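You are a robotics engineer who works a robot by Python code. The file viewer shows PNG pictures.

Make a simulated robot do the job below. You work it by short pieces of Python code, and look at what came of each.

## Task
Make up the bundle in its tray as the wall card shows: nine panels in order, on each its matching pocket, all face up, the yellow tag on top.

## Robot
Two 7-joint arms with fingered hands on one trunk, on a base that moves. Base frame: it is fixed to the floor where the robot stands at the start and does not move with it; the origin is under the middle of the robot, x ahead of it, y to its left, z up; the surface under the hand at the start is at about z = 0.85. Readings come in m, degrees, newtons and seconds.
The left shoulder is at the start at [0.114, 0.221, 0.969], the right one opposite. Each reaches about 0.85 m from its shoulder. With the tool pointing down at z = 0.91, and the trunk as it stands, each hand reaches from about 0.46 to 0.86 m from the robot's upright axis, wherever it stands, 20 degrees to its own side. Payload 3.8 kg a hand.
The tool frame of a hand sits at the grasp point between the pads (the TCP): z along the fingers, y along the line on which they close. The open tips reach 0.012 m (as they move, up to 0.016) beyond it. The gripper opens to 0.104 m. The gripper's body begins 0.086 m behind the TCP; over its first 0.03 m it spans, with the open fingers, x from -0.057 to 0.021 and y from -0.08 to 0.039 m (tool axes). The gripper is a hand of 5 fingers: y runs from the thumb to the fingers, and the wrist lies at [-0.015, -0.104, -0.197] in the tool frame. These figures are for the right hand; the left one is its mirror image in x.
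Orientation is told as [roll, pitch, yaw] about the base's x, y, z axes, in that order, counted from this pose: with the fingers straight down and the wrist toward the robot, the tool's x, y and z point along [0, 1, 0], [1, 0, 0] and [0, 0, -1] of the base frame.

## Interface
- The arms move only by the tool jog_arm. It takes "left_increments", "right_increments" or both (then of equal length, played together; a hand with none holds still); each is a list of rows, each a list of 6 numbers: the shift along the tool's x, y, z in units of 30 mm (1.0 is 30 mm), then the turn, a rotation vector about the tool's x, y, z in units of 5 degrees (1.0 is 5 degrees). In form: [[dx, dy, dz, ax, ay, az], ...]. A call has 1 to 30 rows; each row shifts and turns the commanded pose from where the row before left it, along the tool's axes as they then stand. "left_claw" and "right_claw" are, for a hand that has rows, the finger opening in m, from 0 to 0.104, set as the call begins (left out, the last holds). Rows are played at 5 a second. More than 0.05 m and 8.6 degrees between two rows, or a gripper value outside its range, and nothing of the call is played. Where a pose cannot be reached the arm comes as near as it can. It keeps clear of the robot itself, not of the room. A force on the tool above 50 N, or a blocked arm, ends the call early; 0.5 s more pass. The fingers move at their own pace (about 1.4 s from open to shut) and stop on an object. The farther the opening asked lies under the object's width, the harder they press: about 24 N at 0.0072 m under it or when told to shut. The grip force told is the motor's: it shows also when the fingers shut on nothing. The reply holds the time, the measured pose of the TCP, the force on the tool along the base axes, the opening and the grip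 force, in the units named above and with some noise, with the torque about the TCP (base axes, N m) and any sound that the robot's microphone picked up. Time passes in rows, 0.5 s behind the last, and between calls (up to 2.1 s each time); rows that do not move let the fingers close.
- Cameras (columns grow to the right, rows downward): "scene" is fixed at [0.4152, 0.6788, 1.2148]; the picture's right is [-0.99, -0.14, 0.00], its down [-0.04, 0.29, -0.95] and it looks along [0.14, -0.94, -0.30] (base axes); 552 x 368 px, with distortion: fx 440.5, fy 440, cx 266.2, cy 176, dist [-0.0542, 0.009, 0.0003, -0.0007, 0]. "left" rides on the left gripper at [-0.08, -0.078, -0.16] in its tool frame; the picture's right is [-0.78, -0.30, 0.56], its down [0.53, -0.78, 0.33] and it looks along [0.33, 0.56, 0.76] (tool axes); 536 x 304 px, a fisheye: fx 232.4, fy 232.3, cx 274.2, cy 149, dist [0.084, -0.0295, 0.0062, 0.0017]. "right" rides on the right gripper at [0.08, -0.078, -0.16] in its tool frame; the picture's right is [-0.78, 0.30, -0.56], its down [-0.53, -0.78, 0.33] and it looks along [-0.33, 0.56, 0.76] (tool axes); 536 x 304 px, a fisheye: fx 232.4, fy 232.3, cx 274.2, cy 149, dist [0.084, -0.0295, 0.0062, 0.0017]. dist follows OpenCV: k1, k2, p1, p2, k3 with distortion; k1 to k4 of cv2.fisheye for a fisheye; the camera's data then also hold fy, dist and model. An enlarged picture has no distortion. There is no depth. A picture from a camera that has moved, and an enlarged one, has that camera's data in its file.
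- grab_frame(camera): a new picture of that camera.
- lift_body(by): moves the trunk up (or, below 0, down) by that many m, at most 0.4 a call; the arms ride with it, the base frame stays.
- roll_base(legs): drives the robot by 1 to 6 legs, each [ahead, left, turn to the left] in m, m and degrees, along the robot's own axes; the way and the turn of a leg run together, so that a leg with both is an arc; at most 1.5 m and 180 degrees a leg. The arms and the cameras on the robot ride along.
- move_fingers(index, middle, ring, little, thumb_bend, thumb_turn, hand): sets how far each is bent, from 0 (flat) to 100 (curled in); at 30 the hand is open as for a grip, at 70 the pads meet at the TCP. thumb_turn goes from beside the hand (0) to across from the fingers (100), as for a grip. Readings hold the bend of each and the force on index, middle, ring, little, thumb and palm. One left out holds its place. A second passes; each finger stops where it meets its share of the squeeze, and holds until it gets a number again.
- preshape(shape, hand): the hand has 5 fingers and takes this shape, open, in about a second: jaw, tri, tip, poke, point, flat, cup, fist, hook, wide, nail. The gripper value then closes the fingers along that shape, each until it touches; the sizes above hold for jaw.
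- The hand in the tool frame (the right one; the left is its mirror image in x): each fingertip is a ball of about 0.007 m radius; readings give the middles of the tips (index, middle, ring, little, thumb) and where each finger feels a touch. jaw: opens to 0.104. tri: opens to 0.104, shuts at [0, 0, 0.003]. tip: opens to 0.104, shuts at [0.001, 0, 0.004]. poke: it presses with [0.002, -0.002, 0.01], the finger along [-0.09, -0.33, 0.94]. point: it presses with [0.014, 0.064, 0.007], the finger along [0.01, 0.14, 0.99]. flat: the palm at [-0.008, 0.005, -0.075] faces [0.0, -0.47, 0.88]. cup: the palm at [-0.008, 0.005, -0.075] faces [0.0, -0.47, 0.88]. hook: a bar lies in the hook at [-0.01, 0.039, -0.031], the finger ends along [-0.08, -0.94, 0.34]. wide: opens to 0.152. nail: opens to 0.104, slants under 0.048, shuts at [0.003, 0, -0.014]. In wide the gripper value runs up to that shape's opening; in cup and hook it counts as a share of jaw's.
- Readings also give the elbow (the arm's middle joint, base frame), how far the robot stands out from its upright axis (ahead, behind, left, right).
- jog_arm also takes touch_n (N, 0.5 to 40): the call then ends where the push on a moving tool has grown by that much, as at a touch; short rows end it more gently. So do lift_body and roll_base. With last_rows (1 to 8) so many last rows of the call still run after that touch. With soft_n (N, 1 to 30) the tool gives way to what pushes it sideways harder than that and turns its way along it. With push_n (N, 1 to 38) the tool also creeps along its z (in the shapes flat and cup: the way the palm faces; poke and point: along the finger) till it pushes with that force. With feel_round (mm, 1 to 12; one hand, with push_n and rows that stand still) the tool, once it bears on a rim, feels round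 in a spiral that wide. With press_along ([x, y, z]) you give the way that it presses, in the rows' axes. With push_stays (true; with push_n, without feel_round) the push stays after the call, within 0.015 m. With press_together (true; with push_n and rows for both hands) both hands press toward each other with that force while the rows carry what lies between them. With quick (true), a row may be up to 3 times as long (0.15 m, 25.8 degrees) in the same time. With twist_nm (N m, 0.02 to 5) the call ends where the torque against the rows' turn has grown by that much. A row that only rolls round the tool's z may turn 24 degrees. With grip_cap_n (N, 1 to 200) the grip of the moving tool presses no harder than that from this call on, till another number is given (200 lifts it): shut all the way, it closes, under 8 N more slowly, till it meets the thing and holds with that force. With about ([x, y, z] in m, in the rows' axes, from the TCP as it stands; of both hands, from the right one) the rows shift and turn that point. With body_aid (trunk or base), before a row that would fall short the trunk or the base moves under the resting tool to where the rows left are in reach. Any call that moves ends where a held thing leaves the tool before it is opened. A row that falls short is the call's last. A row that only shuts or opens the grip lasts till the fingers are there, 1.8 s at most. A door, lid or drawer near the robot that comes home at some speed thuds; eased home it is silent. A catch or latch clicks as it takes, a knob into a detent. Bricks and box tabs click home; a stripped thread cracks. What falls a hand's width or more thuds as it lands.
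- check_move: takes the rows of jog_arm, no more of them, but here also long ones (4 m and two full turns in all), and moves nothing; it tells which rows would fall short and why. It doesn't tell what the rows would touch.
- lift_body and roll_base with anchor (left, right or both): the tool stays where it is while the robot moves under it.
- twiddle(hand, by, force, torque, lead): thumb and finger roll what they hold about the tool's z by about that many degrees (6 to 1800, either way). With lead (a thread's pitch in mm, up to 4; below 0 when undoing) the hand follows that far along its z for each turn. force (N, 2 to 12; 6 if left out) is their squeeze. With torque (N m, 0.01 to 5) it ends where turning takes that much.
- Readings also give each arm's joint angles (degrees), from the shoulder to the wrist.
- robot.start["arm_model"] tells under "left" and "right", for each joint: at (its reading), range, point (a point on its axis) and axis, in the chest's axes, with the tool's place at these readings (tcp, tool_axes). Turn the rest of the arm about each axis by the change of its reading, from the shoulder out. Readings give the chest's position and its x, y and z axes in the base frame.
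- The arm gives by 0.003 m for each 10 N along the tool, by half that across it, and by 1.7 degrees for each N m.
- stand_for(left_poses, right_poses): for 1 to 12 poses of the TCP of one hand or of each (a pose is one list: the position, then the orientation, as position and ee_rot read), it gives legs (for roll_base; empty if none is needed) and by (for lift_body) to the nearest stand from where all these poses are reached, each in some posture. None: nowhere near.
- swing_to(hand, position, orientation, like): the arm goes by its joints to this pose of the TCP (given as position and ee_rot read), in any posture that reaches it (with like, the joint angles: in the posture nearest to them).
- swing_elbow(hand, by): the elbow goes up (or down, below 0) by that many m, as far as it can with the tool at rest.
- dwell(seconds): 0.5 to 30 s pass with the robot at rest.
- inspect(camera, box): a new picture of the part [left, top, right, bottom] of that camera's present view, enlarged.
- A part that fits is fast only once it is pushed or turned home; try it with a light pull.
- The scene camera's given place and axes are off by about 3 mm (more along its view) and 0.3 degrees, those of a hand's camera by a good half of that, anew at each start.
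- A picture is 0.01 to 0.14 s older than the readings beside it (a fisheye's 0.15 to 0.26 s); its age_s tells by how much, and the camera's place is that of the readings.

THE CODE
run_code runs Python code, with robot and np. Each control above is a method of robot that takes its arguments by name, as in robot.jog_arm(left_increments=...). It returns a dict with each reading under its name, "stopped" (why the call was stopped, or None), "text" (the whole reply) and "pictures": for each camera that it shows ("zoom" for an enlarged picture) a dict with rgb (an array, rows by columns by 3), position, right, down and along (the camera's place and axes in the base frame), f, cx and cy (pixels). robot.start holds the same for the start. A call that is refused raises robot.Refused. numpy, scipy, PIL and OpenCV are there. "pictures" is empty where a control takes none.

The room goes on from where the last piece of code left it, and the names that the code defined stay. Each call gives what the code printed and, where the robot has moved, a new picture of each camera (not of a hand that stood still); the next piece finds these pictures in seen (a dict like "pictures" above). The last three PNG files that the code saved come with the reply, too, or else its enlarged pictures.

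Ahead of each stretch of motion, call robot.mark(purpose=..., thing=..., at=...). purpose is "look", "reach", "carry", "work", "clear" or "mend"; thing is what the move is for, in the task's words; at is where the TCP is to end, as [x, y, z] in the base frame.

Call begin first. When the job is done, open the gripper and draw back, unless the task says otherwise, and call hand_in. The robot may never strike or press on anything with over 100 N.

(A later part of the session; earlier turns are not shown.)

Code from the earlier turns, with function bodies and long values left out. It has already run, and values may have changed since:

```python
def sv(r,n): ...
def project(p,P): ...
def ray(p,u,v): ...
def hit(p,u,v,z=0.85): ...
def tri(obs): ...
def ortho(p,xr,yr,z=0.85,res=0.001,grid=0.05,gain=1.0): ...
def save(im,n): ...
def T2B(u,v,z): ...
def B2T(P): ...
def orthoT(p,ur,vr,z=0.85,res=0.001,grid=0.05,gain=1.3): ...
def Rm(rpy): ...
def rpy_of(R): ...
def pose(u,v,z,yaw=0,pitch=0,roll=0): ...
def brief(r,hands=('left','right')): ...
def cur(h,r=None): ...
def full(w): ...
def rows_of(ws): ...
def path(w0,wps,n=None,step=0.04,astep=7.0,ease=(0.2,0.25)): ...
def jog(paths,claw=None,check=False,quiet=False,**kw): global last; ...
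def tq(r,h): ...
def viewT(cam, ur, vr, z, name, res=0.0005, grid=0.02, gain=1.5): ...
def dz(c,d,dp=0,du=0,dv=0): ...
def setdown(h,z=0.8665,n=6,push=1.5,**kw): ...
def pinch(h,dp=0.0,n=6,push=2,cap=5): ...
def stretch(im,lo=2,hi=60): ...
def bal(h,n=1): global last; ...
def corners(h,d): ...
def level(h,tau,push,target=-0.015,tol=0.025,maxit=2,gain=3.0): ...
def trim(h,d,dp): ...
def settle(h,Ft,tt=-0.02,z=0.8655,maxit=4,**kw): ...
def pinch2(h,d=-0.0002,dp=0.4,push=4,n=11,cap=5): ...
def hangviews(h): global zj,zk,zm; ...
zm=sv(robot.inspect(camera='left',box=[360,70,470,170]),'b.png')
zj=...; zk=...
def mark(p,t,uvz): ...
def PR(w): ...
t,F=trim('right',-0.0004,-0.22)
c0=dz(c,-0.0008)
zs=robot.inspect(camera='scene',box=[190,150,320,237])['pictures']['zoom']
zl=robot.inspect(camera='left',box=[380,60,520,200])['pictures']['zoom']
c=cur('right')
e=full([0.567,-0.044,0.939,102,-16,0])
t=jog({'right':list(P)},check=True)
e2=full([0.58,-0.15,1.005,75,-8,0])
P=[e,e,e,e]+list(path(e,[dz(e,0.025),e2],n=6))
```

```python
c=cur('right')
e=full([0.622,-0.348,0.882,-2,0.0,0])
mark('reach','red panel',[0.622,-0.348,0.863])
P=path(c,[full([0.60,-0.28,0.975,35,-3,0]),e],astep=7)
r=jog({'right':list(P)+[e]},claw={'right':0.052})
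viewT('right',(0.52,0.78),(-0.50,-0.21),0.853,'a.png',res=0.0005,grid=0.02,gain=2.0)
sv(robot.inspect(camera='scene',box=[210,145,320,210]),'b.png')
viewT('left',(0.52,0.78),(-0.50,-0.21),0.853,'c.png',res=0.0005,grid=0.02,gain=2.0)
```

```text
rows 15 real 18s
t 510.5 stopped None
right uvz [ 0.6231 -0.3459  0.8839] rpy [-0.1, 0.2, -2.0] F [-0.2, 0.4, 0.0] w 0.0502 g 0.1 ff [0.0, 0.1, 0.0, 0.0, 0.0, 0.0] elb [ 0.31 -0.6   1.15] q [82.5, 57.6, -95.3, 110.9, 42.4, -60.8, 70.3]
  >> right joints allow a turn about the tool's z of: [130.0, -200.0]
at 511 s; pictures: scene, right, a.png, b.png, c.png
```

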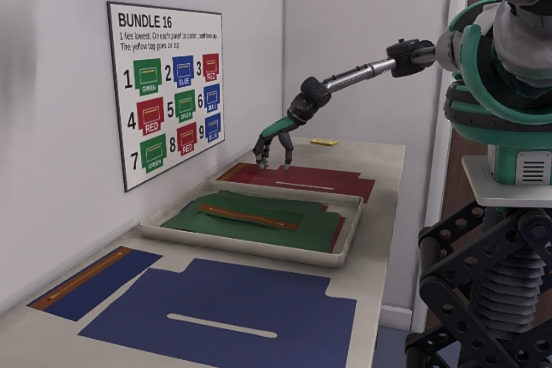

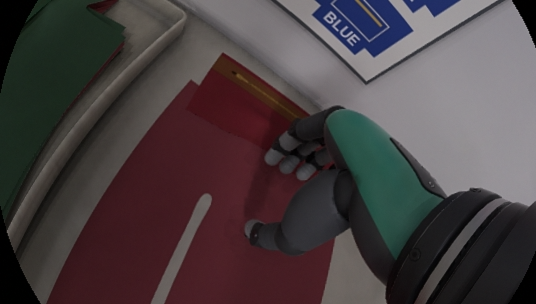

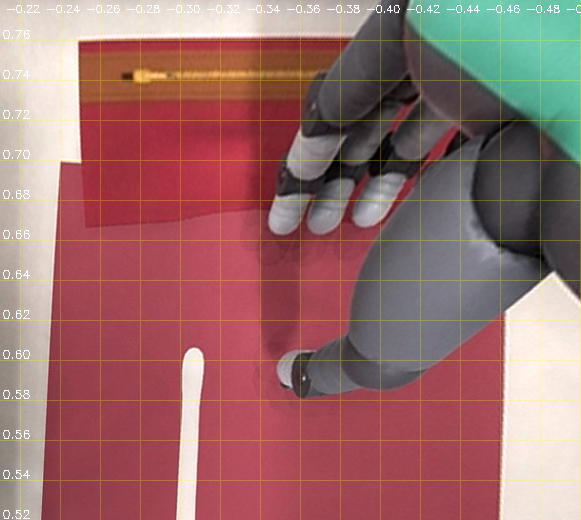

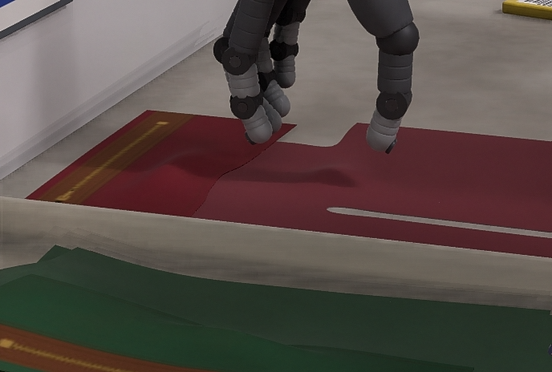

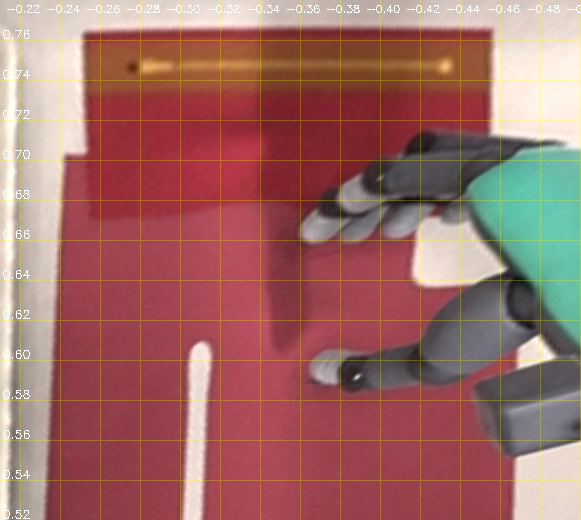

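```python
c=cur('right')
e=full([0.627,-0.346,0.864,-2.2,0.0,0])
P=path(c,[e],n=4)
r=jog({'right':list(P)+[e]*5},push_n=3.5)
tq(r,'right'); print(cur('right')); t,F=bal('right')
if t<-0.06: t,F=trim('right',0,-0.25)
elif t>0.045: t,F=trim('right',0,0.25)
viewT('right',(0.52,0.78),(-0.50,-0.21),0.853,'a.png',res=0.0005,grid=0.02,gain=2.0)
```

```text
rows 9 real 18s
t 512.7 stopped None
right uvz [ 0.627  -0.3467  0.8625] rpy [0.0, -0.1, -1.7] F [0.1, -0.6, 2.9] w 0.0519 g 0.1 ff [0.0, 0.0, 0.0, 0.1, 0.1, 0.1] elb [ 0.32 -0.6   1.15] q [79.9, 56.2, -95.7, 108.4, 39.8, -58.6, 71.1]
  >> left_mean force: [0.15, 0.1, -0.16]
  >> right_mean force: [0.36, 0.05, 4.68]
  >> right joints allow a turn about the tool's z of: [130.0, -200.0]
  tau(uvz) [-0.051 -0.059  0.02 ] F(uvz) [ 0.2  -0.57  2.9 ] tips [[34.1, 4.3], [33.5, 4.3], [-34.0, 2.9]]
[ 0.62696787 -0.34674383  0.8625     -1.7        -0.1         0.        ]
tau_v [np.float64(-0.059), np.float64(0.084)] Fz [2.9, 4.1] pitch -0.2
at 513 s; pictures: scene, right, a.png
```

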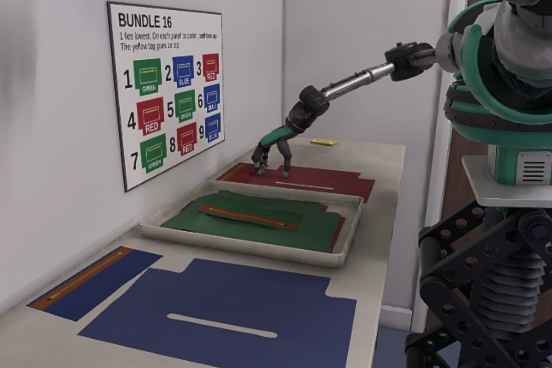

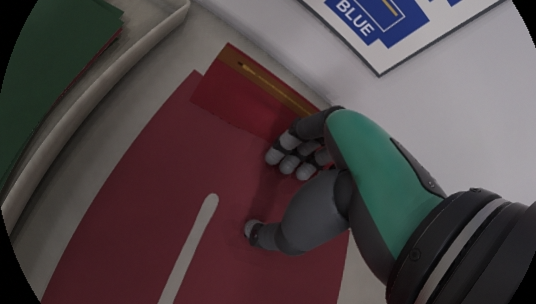

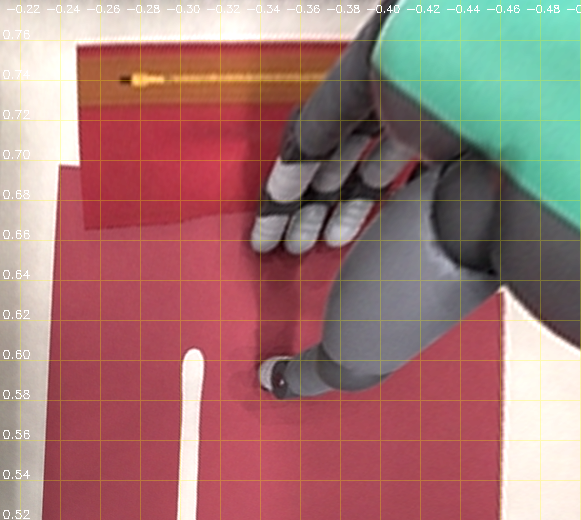

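```python
t,F=trim('right',-0.00005,0.16)
if -0.07<t<0.045 and 3<F<6:
    c=cur('right')
    r=jog({'right':[c]*10},claw={'right':0.0},grip_cap_n=5,push_n=3.5)
    tq(r,'right'); print(cur('right'))
    viewT('right',(0.52,0.78),(-0.50,-0.21),0.853,'a.png',res=0.0005,grid=0.02,gain=2.0)
    sv(robot.inspect(camera='scene',box=[210,145,320,210]),'b.png')
```

```text
tau_v [np.float64(-0.027), np.float64(0.021)] Fz [2.6, 3.19] pitch -0.1
rows 9 real 25s
t 516.5 stopped None
right uvz [ 0.627  -0.3457  0.8626] rpy [0.0, -0.1, -1.8] F [-0.3, 0.4, 4.7] w 0.0 g 2.5 ff [0.1, 0.0, 0.1, 0.1, 0.0, 0.1] elb [ 0.31 -0.6   1.15] q [80.0, 56.1, -95.5, 108.2, 40.0, -58.7, 70.9]
  >> left_mean force: [-0.23, 0.18, 0.03]
  >> right_mean force: [-0.11, 0.05, 4.08]
  >> right joints allow a turn about the tool's z of: [130.0, -190.0]
  tau(uvz) [-0.009  0.049 -0.03 ] F(uvz) [-0.36  0.34  4.7 ] tips [[5.0, 5.3], [4.7, 4.9], [-15.9, 4.7]]
[ 0.62699475 -0.34572438  0.8626     -1.8        -0.1         0.        ]
at 517 s; pictures: scene, right, a.png, b.png
```

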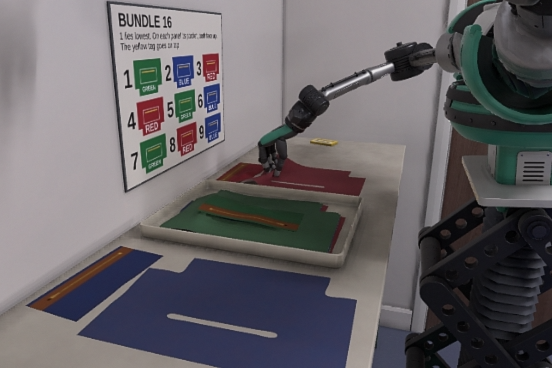

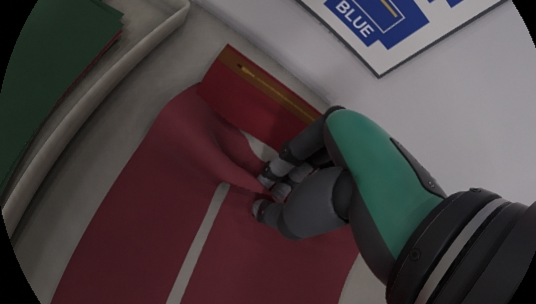

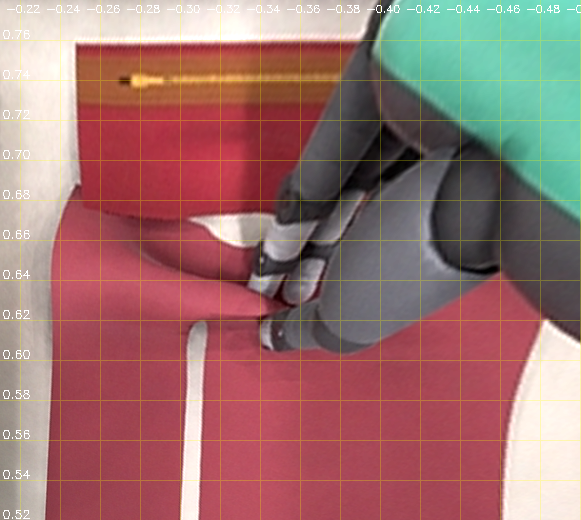

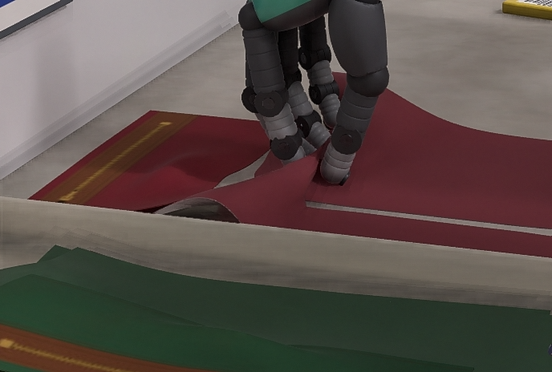

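```python
c=cur('right'); c0=dz(c,-0.001)
mark('carry','red panel',[0.62,-0.04,0.955])
e=full([0.575,-0.346,0.95,0,2,0])
P=path(c0,[full([0.618,-0.346,0.872,-1.8,0,0]),full([0.598,-0.346,0.895,-1,0.4,0]),e],n=7)
r=jog({'right':list(P)})
tq(r,'right')
sv(robot.inspect(camera='scene',box=[200,110,390,237]),'b.png')
```

```text
rows 7 real 21s
t 518.8 stopped None
right uvz [ 0.574  -0.3464  0.9482] rpy [0.1, 2.2, -0.4] F [-0.7, -0.2, -0.2] w 0.0 g 5.2 ff [0.0, 0.0, 0.1, 0.0, 0.0, 0.0] elb [ 0.28 -0.62  1.18] q [86.1, 65.2, -89.4, 123.6, 51.1, -69.5, 66.3]
  >> right joints allow a turn about the tool's z of: [120.0, -210.0]
  tau(uvz) [ 0.044  0.038 -0.01 ] F(uvz) [-0.66 -0.32 -0.2 ] tips [[4.4, 5.4], [3.3, 3.9], [-9.2, 2.8]]
at 519 s; pictures: scene, right, b.png
```

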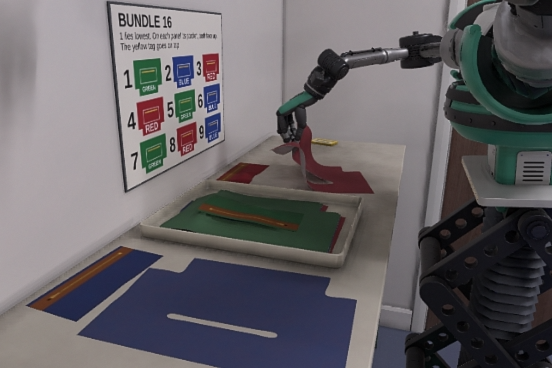

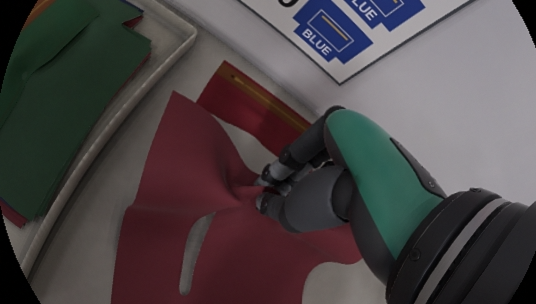

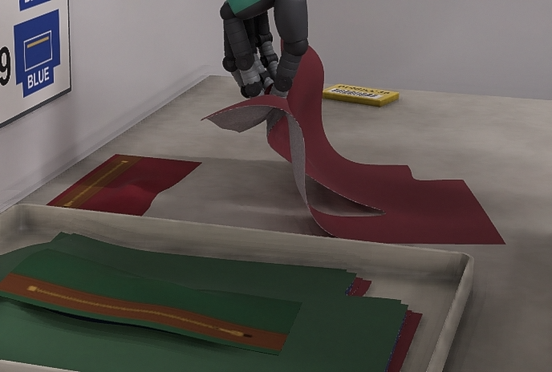

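```python
c=cur('right')
e=full([0.372,-0.022,1.18,1,15,0])
P=path(c,[full([0.51,-0.346,1.055,0,6,0]),full([0.43,-0.34,1.16,0,10,0]),full([0.385,-0.25,1.185,0,13,0]),e],n=23)
t=jog({'right':list(P)},check=True); print(t[:100])
if t.startswith('every row'):
    r=jog({'right':list(P)+[e]})
    hangviews('right')
```

```text
every row is in reach
right fingertips at the last pose, as now bent (base frame): [[0.368, -0.078, 
rows 24 real 49s
t 524.0 stopped None
right uvz [ 0.3743 -0.0241  1.1785] rpy [-0.4, 15.0, 1.1] F [-0.3, -0.1, 0.8] w 0.0 g 5.0 ff [0.0, 0.0, 0.0, 0.0, 0.1, 0.0] elb [ 0.37 -0.36  1.37] q [130.7, 4.1, -82.1, 103.2, 105.4, -95.3, 99.7]
  >> right joints allow a turn about the tool's z of: [70.0, -190.0]
at 524 s; pictures: scene, right, a.png, c.png, b.png
```

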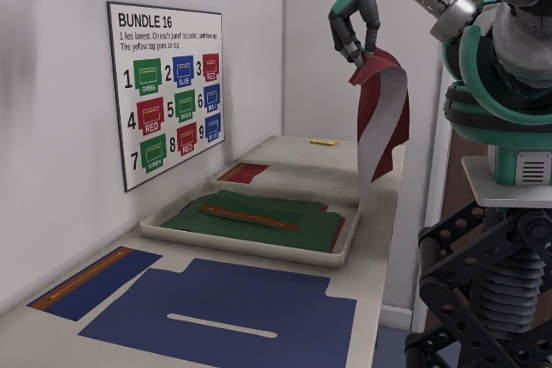

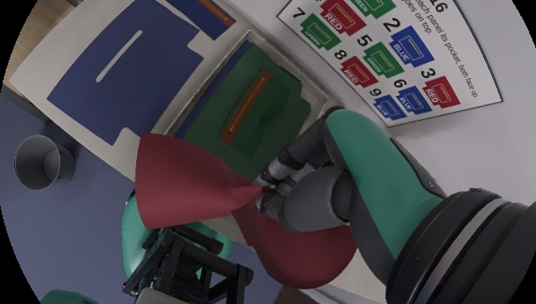

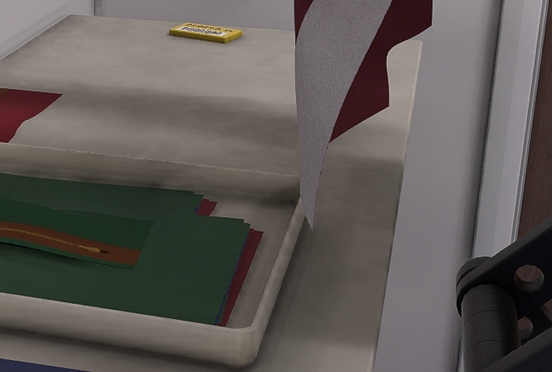

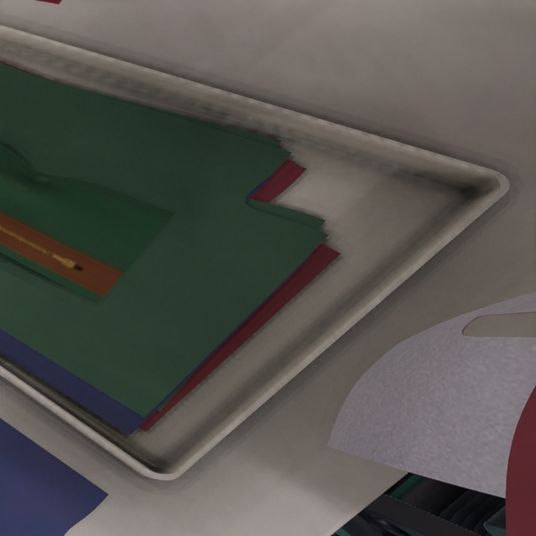

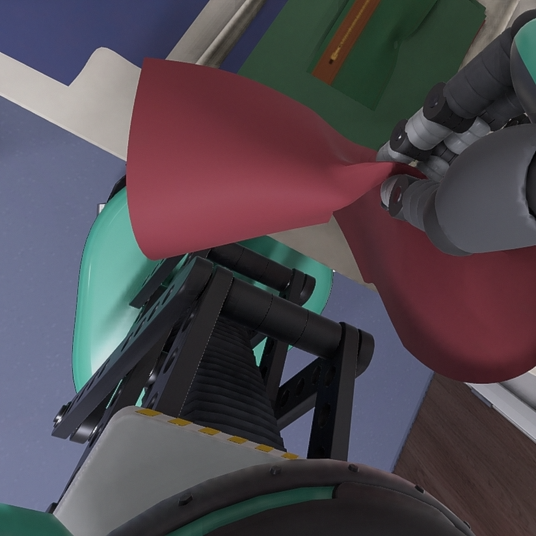

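```python
corners('right',{'BL':[(zk,313,232),(zm,328,445)],'BR':[(zk,389,106),(zj,372,283)]})
zs=robot.inspect(camera='scene',box=[320,30,440,230])['pictures']['zoom']; save(np.clip(zs['rgb']*1.4,0,255).astype(np.uint8),'a.png')
zr=robot.inspect(camera='right',box=[180,160,330,304])['pictures']['zoom']; save(np.clip(zr['rgb']*1.5,0,255).astype(np.uint8),'b.png')
zl=robot.inspect(camera='left',box=[490,140,536,240])['pictures']['zoom']; save(np.clip(zl['rgb']*1.5,0,255).astype(np.uint8),'c.png')
```

```text
BL [0.348 0.025 0.924] [-0.026  0.05  -0.255] [0.0005 0.0005]
BR [ 0.313 -0.142  0.965] [-0.061 -0.118 -0.214] [0.0012 0.0012]
at 524 s; pictures: a.png, b.png, c.png
```

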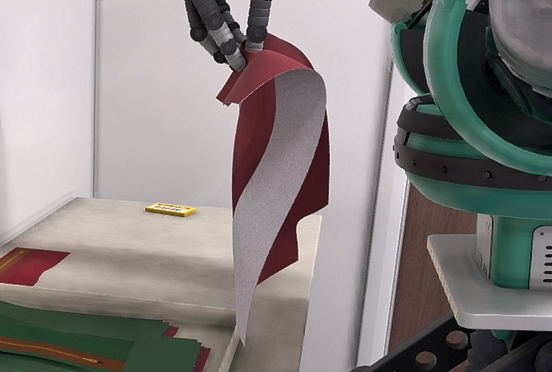

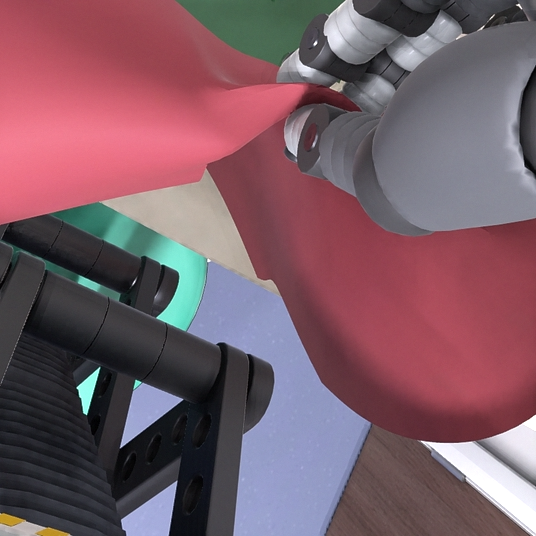

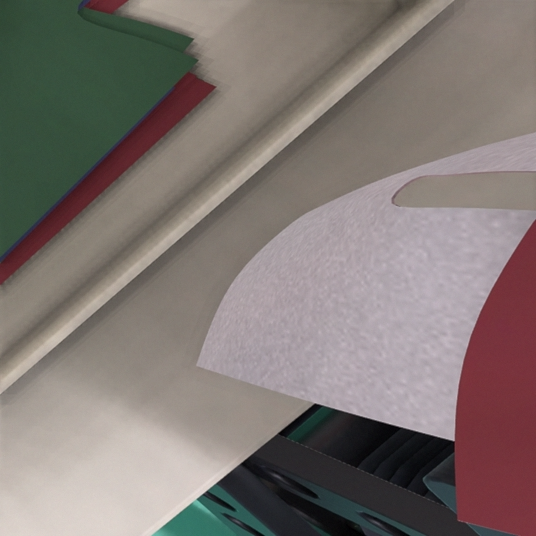

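```python
c=cur('right')
e=full([0.368,-0.018,1.125,11,14,11])
P=path(c,[full([0.369,-0.02,1.16,8,14,8]),e],n=7)
t=jog({'right':list(P)},check=True); print(t[:100])
if t.startswith('every row'):
    r=jog({'right':list(P)+[e,e]})
    hangviews('right')
```

```text
every row is in reach
right fingertips at the last pose, as now bent (base frame): [[0.362, -0.07, 1
rows 9 real 17s
t 525.9 stopped None
right uvz [ 0.3663 -0.015   1.1272] rpy [11.1, 13.9, 11.1] F [-0.2, 0.1, -1.0] w 0.0 g 4.8 ff [0.0, 0.0, 0.0, 0.0, 0.1, 0.0] elb [ 0.39 -0.4   1.34] q [123.4, 11.1, -84.6, 116.8, 95.3, -80.5, 103.1]
  >> left_mean force: [0.16, 0.48, 0.23]
  >> right_mean force: [0.25, 0.36, -0.45]
  >> right joints allow a turn about the tool's z of: [110.0, -240.0]
at 526 s; pictures: scene, right, a.png, c.png, b.png
```

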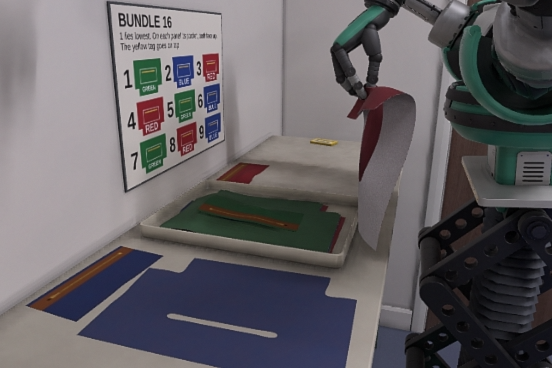

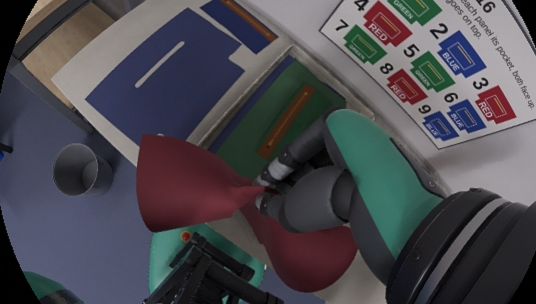

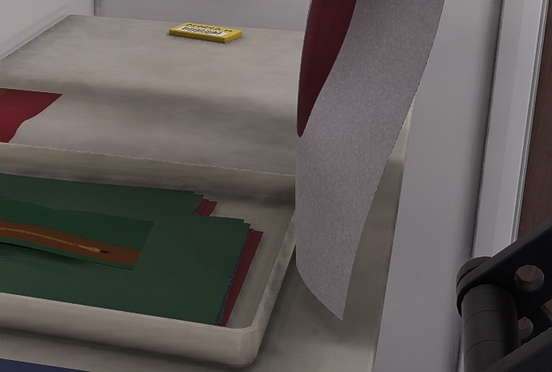

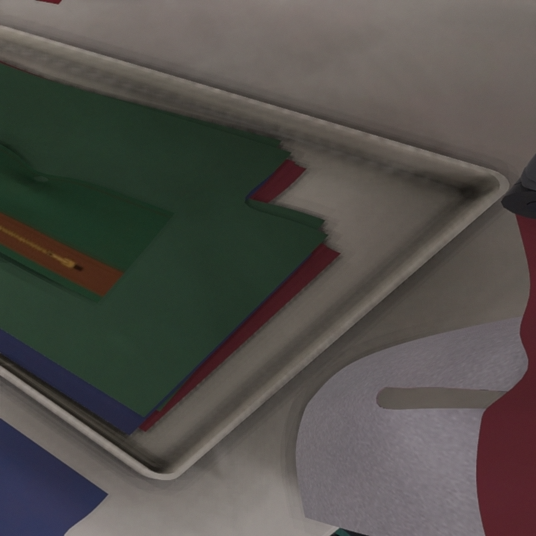

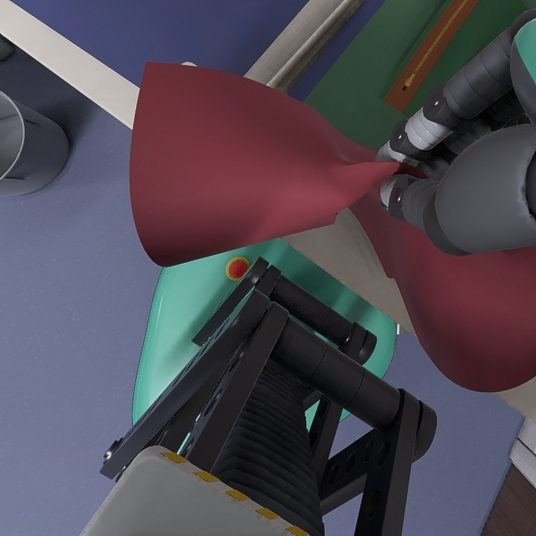

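```python
corners('right',{'BL':[(zk,343,322),(zm,305,515)],'BL2':[(zk,343,322),(zj,338,213)]})
for z_ in (0.885,0.895,0.905): print('BR',np.round(B2T(hit(zj,392,278,z_)),3), 'mid',np.round(B2T(hit(zm,296,450,z_-0.01)),3))
```

```text
BL [0.323 0.06  0.88 ] [-0.043  0.075 -0.247] [0.0007 0.0007]
BL2 [ 0.341 -0.042  0.83 ] [-0.025 -0.027 -0.297] [0.0131 0.0131]
BR [ 0.332 -0.113  0.885] mid [0.344 0.025 0.875]
BR [ 0.332 -0.11   0.895] mid [0.346 0.028 0.885]
BR [ 0.332 -0.107  0.905] mid [0.348 0.03  0.895]
at 526 s; pictures: none, as the robot has not moved
```

```python
c=cur('right')
W=[full([0.370,-0.016,1.106,11,14,11]),full([0.418,-0.018,1.092,9,11,10]),full([0.468,-0.022,1.06,6,5,8]),full([0.515,-0.027,1.025,3,-3,5])]
P=path(c,W,n=13)
r=jog({'right':list(P)+[W[-1]]})
sv(robot.inspect(camera='scene',box=[170,80,410,280]),'b.png')
viewT('left',(0.30,0.78),(-0.22,0.12),0.875,'c.png',res=0.0007,grid=0.04,gain=1.8)
viewT('right',(0.30,0.62),(-0.22,0.12),0.878,'a.png',res=0.0007,grid=0.04,gain=1.8)
```

```text
rows 14 real 43s
t 529.1 stopped None
right uvz [ 0.5134 -0.0265  1.0232] rpy [5.2, -2.7, 2.7] F [0.0, -0.2, 0.4] w 0.0 g 4.7 ff [0.0, 0.1, 0.1, 0.1, 0.1, 0.0] elb [ 0.41 -0.38  1.3 ] q [118.3, 7.3, -105.5, 109.3, 66.8, -74.0, 107.8]
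  >> right joints allow a turn about the tool's z of: [100.0, -230.0]
at 529 s; pictures: scene, right, b.png, c.png, a.png
```

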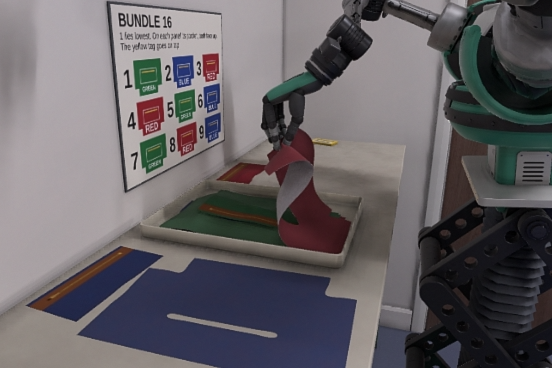

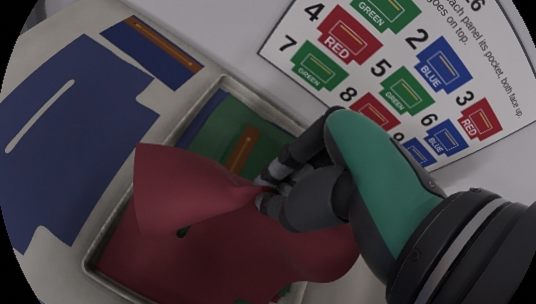

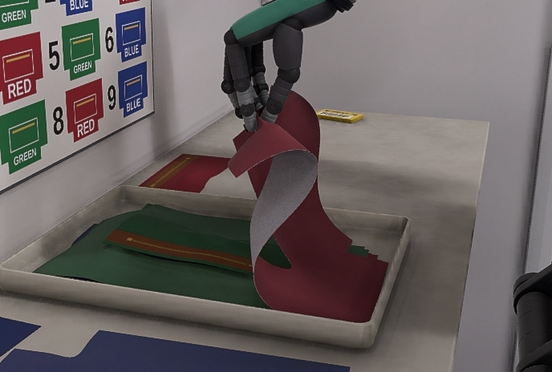

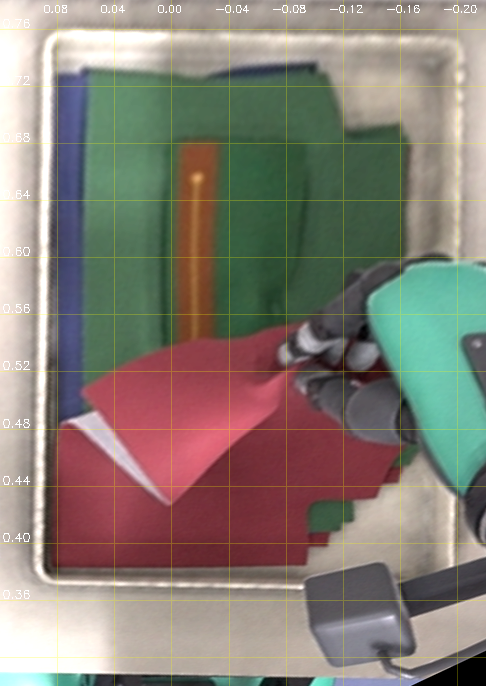

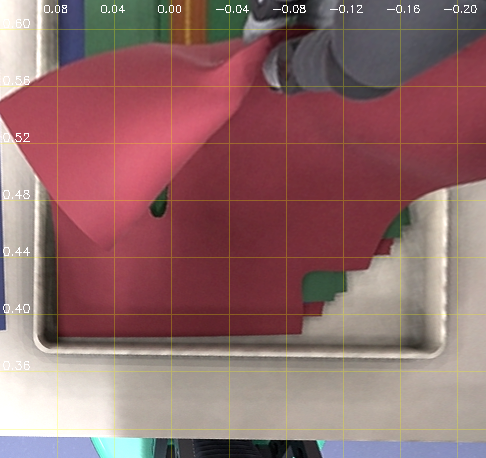

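```python
c=cur('right')
W=[full([0.555,-0.036,1.005,0,-16,1]),full([0.588,-0.043,0.982,0,-28,-2])]
P=path(c,W,n=8)
r=jog({'right':list(P)+[W[-1]]})
sv(robot.inspect(camera='scene',box=[130,100,370,280]),'b.png')
viewT('left',(0.34,0.78),(-0.22,0.12),0.875,'c.png',res=0.0007,grid=0.04,gain=1.8)
```

```text
rows 9 real 42s
t 531.3 stopped None
right uvz [ 0.5901 -0.0425  0.9839] rpy [-2.0, -28.2, 0.3] F [-0.5, 0.2, 0.4] w 0.0 g 5.6 ff [0.0, 0.0, 0.0, 0.1, 0.0, 0.1] elb [ 0.42 -0.34  1.27] q [111.4, -1.2, -117.2, 104.1, 37.3, -86.1, 119.2]
  >> right joints allow a turn about the tool's z of: [80.0, -360.0]
at 531 s; pictures: scene, right, b.png, c.png
```

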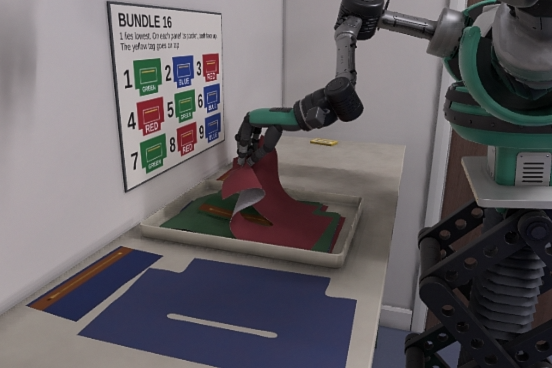

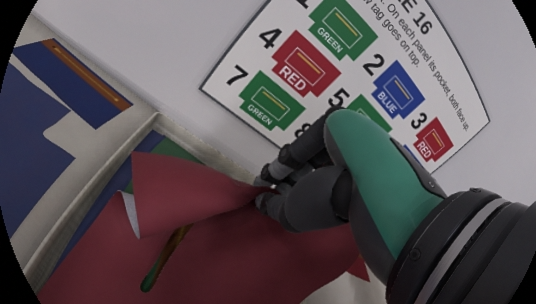

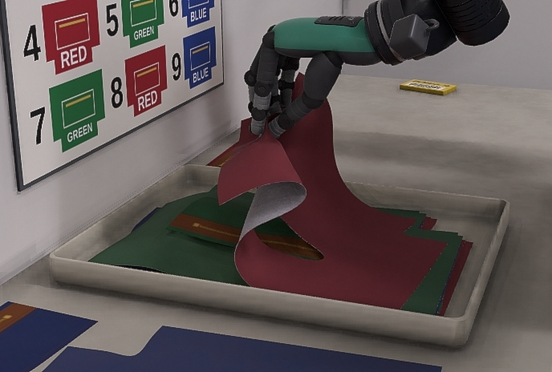

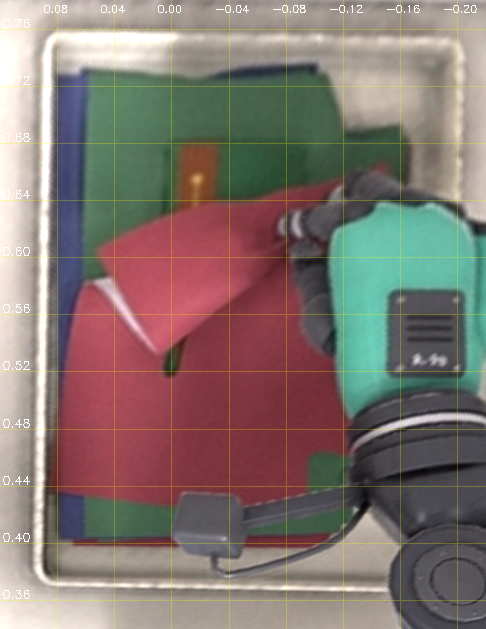

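```python
c=cur('right')
mark('mend','red panel',[0.447,-0.036,1.085])
W=[full([0.545,-0.043,1.03,1,-12,2]),full([0.49,-0.04,1.08,4,2,6]),full([0.447,-0.036,1.085,5,8,8])]
P=path(c,W,n=11)
r=jog({'right':list(P)+[W[-1]]})
sv(robot.inspect(camera='scene',box=[190,60,420,280]),'b.png')
viewT('left',(0.32,0.62),(-0.22,0.12),0.868,'c.png',res=0.0007,grid=0.04,gain=1.8)
viewT('right',(0.32,0.62),(-0.22,0.12),0.868,'a.png',res=0.0007,grid=0.04,gain=1.8)
```

```text
rows 12 real 50s
t 534.1 stopped None
right uvz [ 0.4479 -0.0383  1.0827] rpy [7.8, 8.1, 5.0] F [-0.7, 0.7, -0.2] w 0.0 g 4.9 ff [0.1, 0.0, 0.1, 0.1, 0.1, 0.0] elb [ 0.41 -0.41  1.3 ] q [114.4, 14.0, -89.8, 114.8, 79.4, -83.6, 101.3]
  >> right joints allow a turn about the tool's z of: [120.0, -230.0]
at 535 s; pictures: scene, right, b.png, c.png, a.png
```

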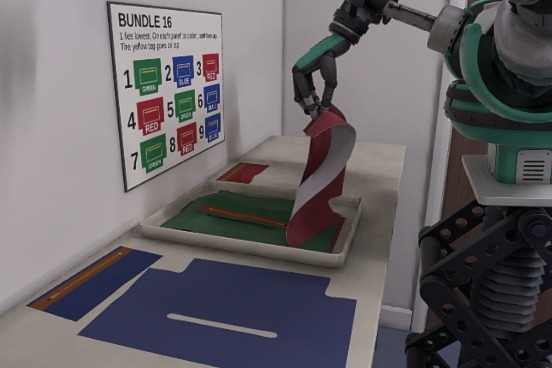

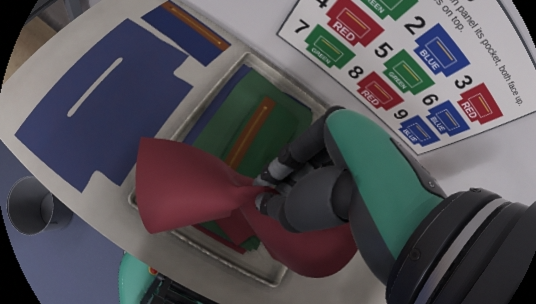

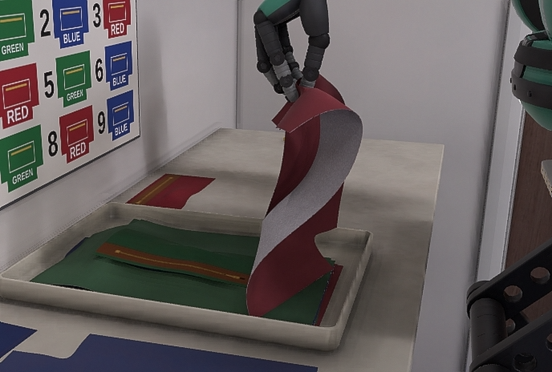

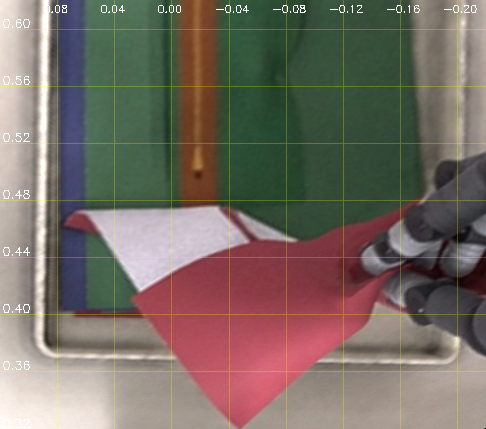

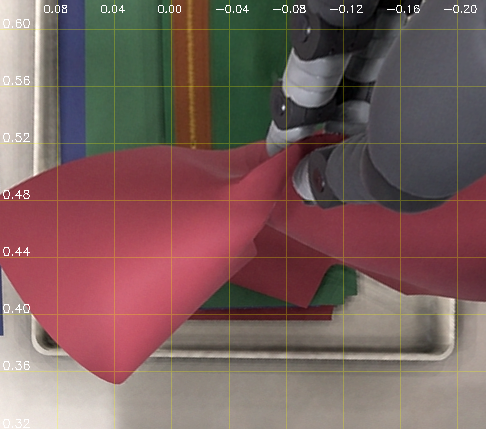

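```python
c=cur('right')
mark('mend','red panel',[0.513,-0.04,1.023])
e=full([0.364,-0.030,1.14,11,14,11])
P=path(c,[full([0.445,-0.036,1.13,8,10,10]),full([0.405,-0.032,1.148,10,13,11]),e],n=9)
r=jog({'right':list(P)+[e,e]})
hangviews('right')
```

```text
rows 11 real 22s
t 536.8 stopped None
right uvz [ 0.3642 -0.0288  1.1399] rpy [11.0, 13.9, 10.7] F [0.2, -0.1, 0.5] w 0.0 g 4.8 ff [0.0, 0.0, 0.0, 0.0, 0.1, 0.1] elb [ 0.4  -0.41  1.32] q [119.0, 12.9, -78.6, 118.4, 93.8, -87.1, 103.0]
  >> left_mean force: [-0.31, -0.12, 0.44]
  >> right_mean force: [-0.04, -0.28, -0.03]
  >> right joints allow a turn about the tool's z of: [110.0, -240.0]
at 537 s; pictures: scene, right, a.png, c.png, b.png
```

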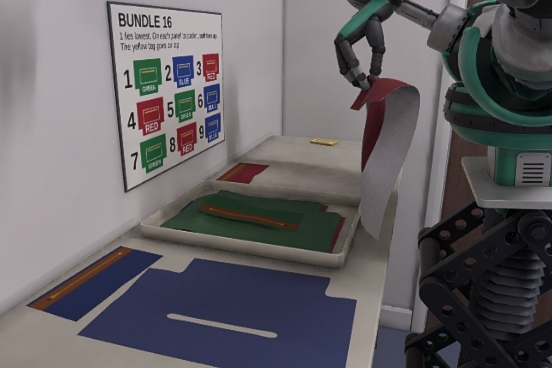

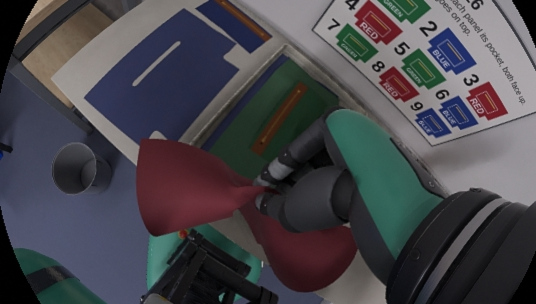

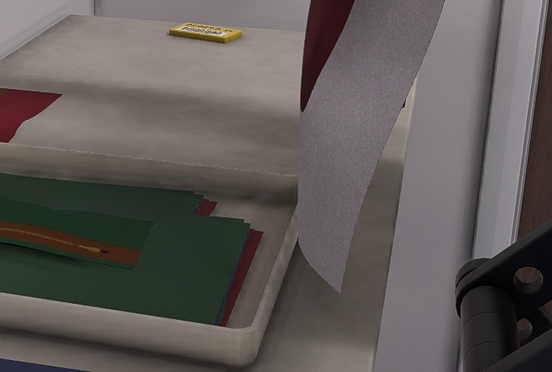

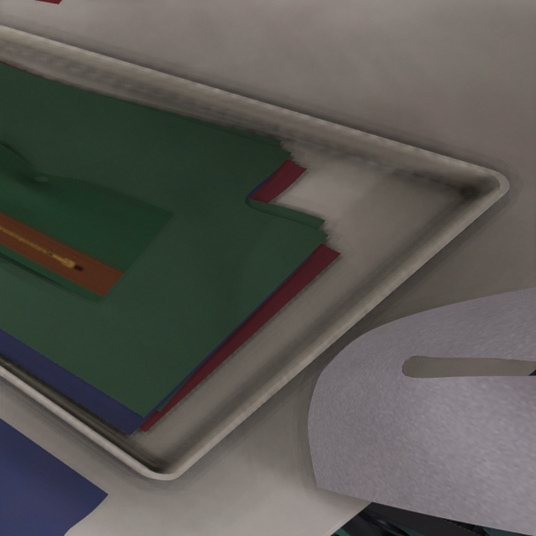

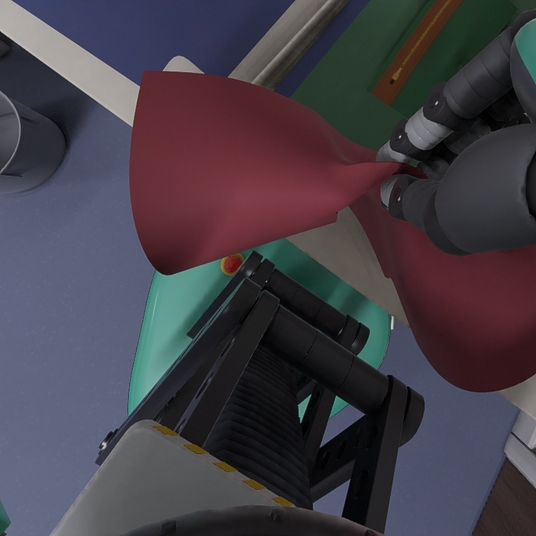

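```python
c=cur('right')
mark('carry','red panel',[0.58,-0.042,0.955])
W=[full([0.370,-0.030,1.106,11,14,11]),full([0.418,-0.032,1.092,9,11,10]),full([0.468,-0.036,1.06,6,5,8]),full([0.512,-0.040,1.023,3,-3,5]),full([0.535,-0.041,1.002,1,-13,3])]
P=path(c,W,n=16)
r=jog({'right':list(P)+[W[-1]]})
sv(robot.inspect(camera='scene',box=[170,80,410,280]),'b.png')
viewT('left',(0.34,0.78),(-0.22,0.12),0.868,'c.png',res=0.0007,grid=0.04,gain=1.8)
viewT('right',(0.34,0.62),(-0.22,0.12),0.868,'a.png',res=0.0007,grid=0.04,gain=1.8)
```

```text
rows 17 real 45s
t 540.8 stopped None
right uvz [ 0.534  -0.0402  1.0029] rpy [3.0, -12.9, 1.2] F [-0.5, 0.7, 0.8] w 0.0 g 4.8 ff [0.1, 0.0, 0.0, 0.0, 0.1, 0.0] elb [ 0.42 -0.38  1.28] q [111.4, 6.9, -107.7, 111.6, 50.0, -81.7, 113.3]
  >> right joints allow a turn about the tool's z of: [80.0, -70.0]
at 541 s; pictures: scene, right, b.png, c.png, a.png
```

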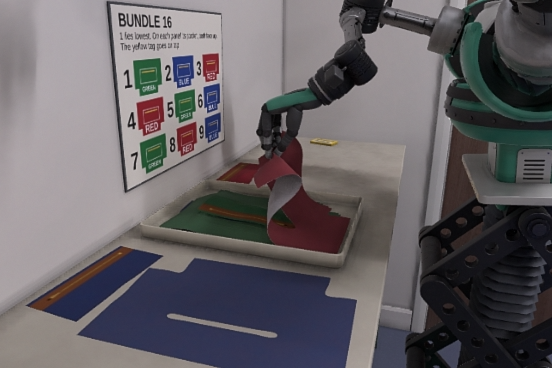

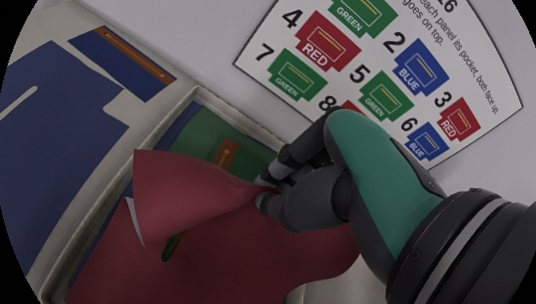

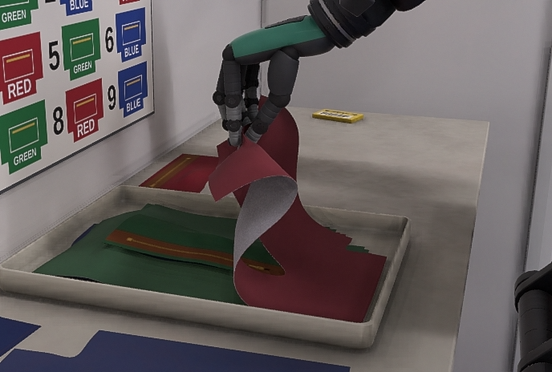

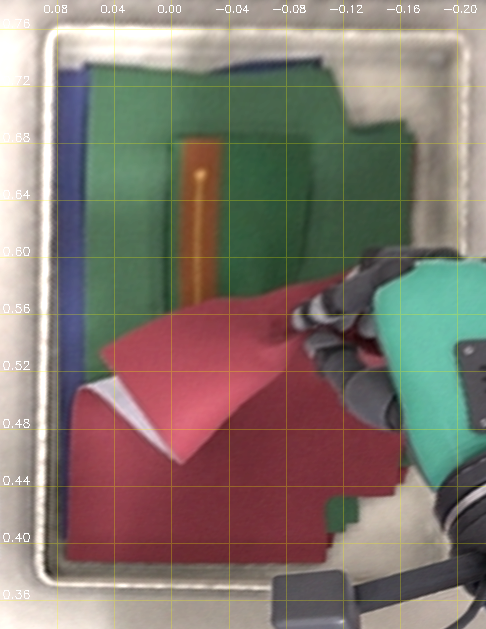

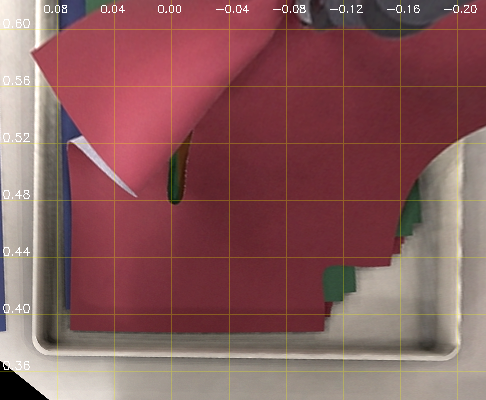

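```python
c=cur('right')
W=[full([0.560,-0.039,0.980,0,-25,0]),full([0.584,-0.038,0.955,-2,-35,-3])]
P=path(c,W,n=7)
t=jog({'right':list(P)},check=True); print(t[:100])
r=jog({'right':list(P)+[W[-1]]})
sv(robot.inspect(camera='scene',box=[130,110,370,280]),'b.png')
viewT('left',(0.34,0.78),(-0.22,0.12),0.872,'c.png',res=0.0007,grid=0.04,gain=1.8)
```

```text
every row is in reach
right fingertips at the last pose, as now bent (base frame): [[0.576, -0.132, 
rows 8 real 31s
t 542.9 stopped None
right uvz [ 0.5833 -0.0368  0.9568] rpy [-2.7, -35.0, -2.2] F [-0.3, 0.6, 0.2] w 0.0 g 5.0 ff [0.1, 0.1, 0.0, 0.0, 0.0, 0.1] elb [ 0.42 -0.32  1.22] q [102.0, -5.4, -118.6, 100.4, 26.7, -96.0, 121.8]
  >> right joints allow a turn about the tool's z of: [70.0, -110.0]
at 543 s; pictures: scene, right, b.png, c.png
```

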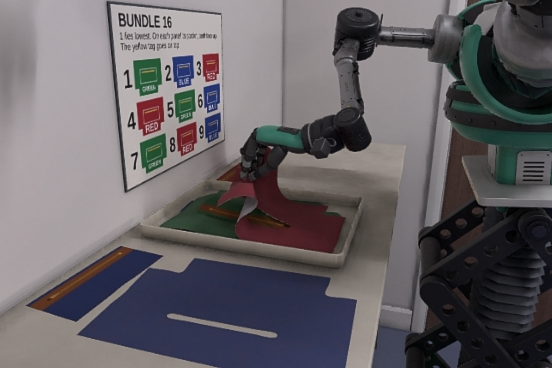

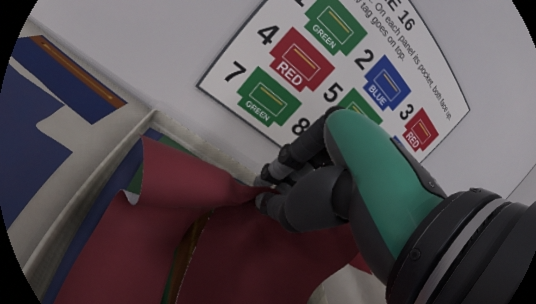

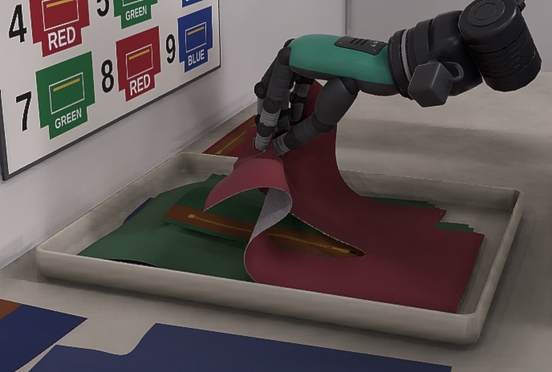

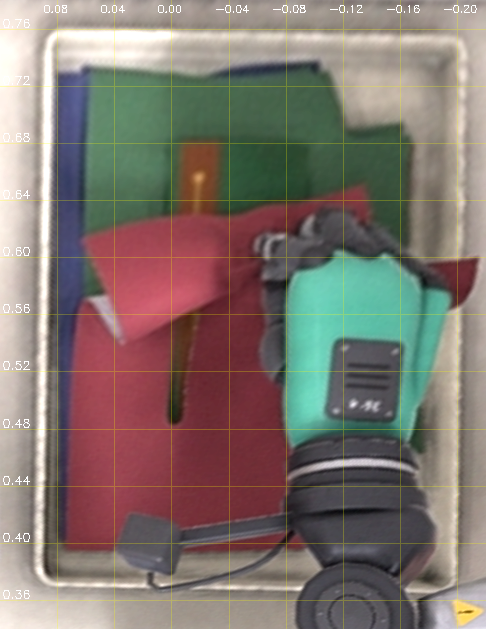

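```python
c=cur('right')
e=full([0.597,-0.038,0.954,-4,-36,-3])
r=jog({'right':list(path(c,[e],n=3))},quiet=True)
mark('clear','red panel',[0.62,-0.15,1.02])
e1=full([0.622,-0.038,0.958,-4,-36,-3])
e2=full([0.625,-0.15,1.025,0,-15,-4])
P=list(path(e,[e1],n=3))+[e1]+list(path(e1,[dz(e1,0.04,0,0.0),e2],n=7))
r=jog({'right':P},claw={'right':0.048},grip_cap_n=200)
sv(robot.inspect(camera='scene',box=[130,150,370,280]),'b.png')
viewT('left',(0.36,0.78),(-0.22,0.12),0.88,'c.png',res=0.0007,grid=0.04,gain=1.8)
viewT('right',(0.36,0.78),(-0.22,0.12),0.88,'a.png',res=0.0007,grid=0.04,gain=1.8)
```

```text
rows 12 real 37s
t 546.7 stopped None
right uvz [ 0.626  -0.1513  1.0226] rpy [-4.0, -15.2, -0.1] F [-0.4, 0.2, 0.5] w 0.047 g 0.1 ff [0.1, 0.1, 0.0, 0.1, 0.1, 0.0] elb [ 0.41 -0.47  1.22] q [100.4, 26.0, -97.0, 110.2, 40.4, -84.9, 88.7]
  >> right joints allow a turn about the tool's z of: [100.0, -230.0]
at 547 s; pictures: scene, right, b.png, c.png, a.png
```

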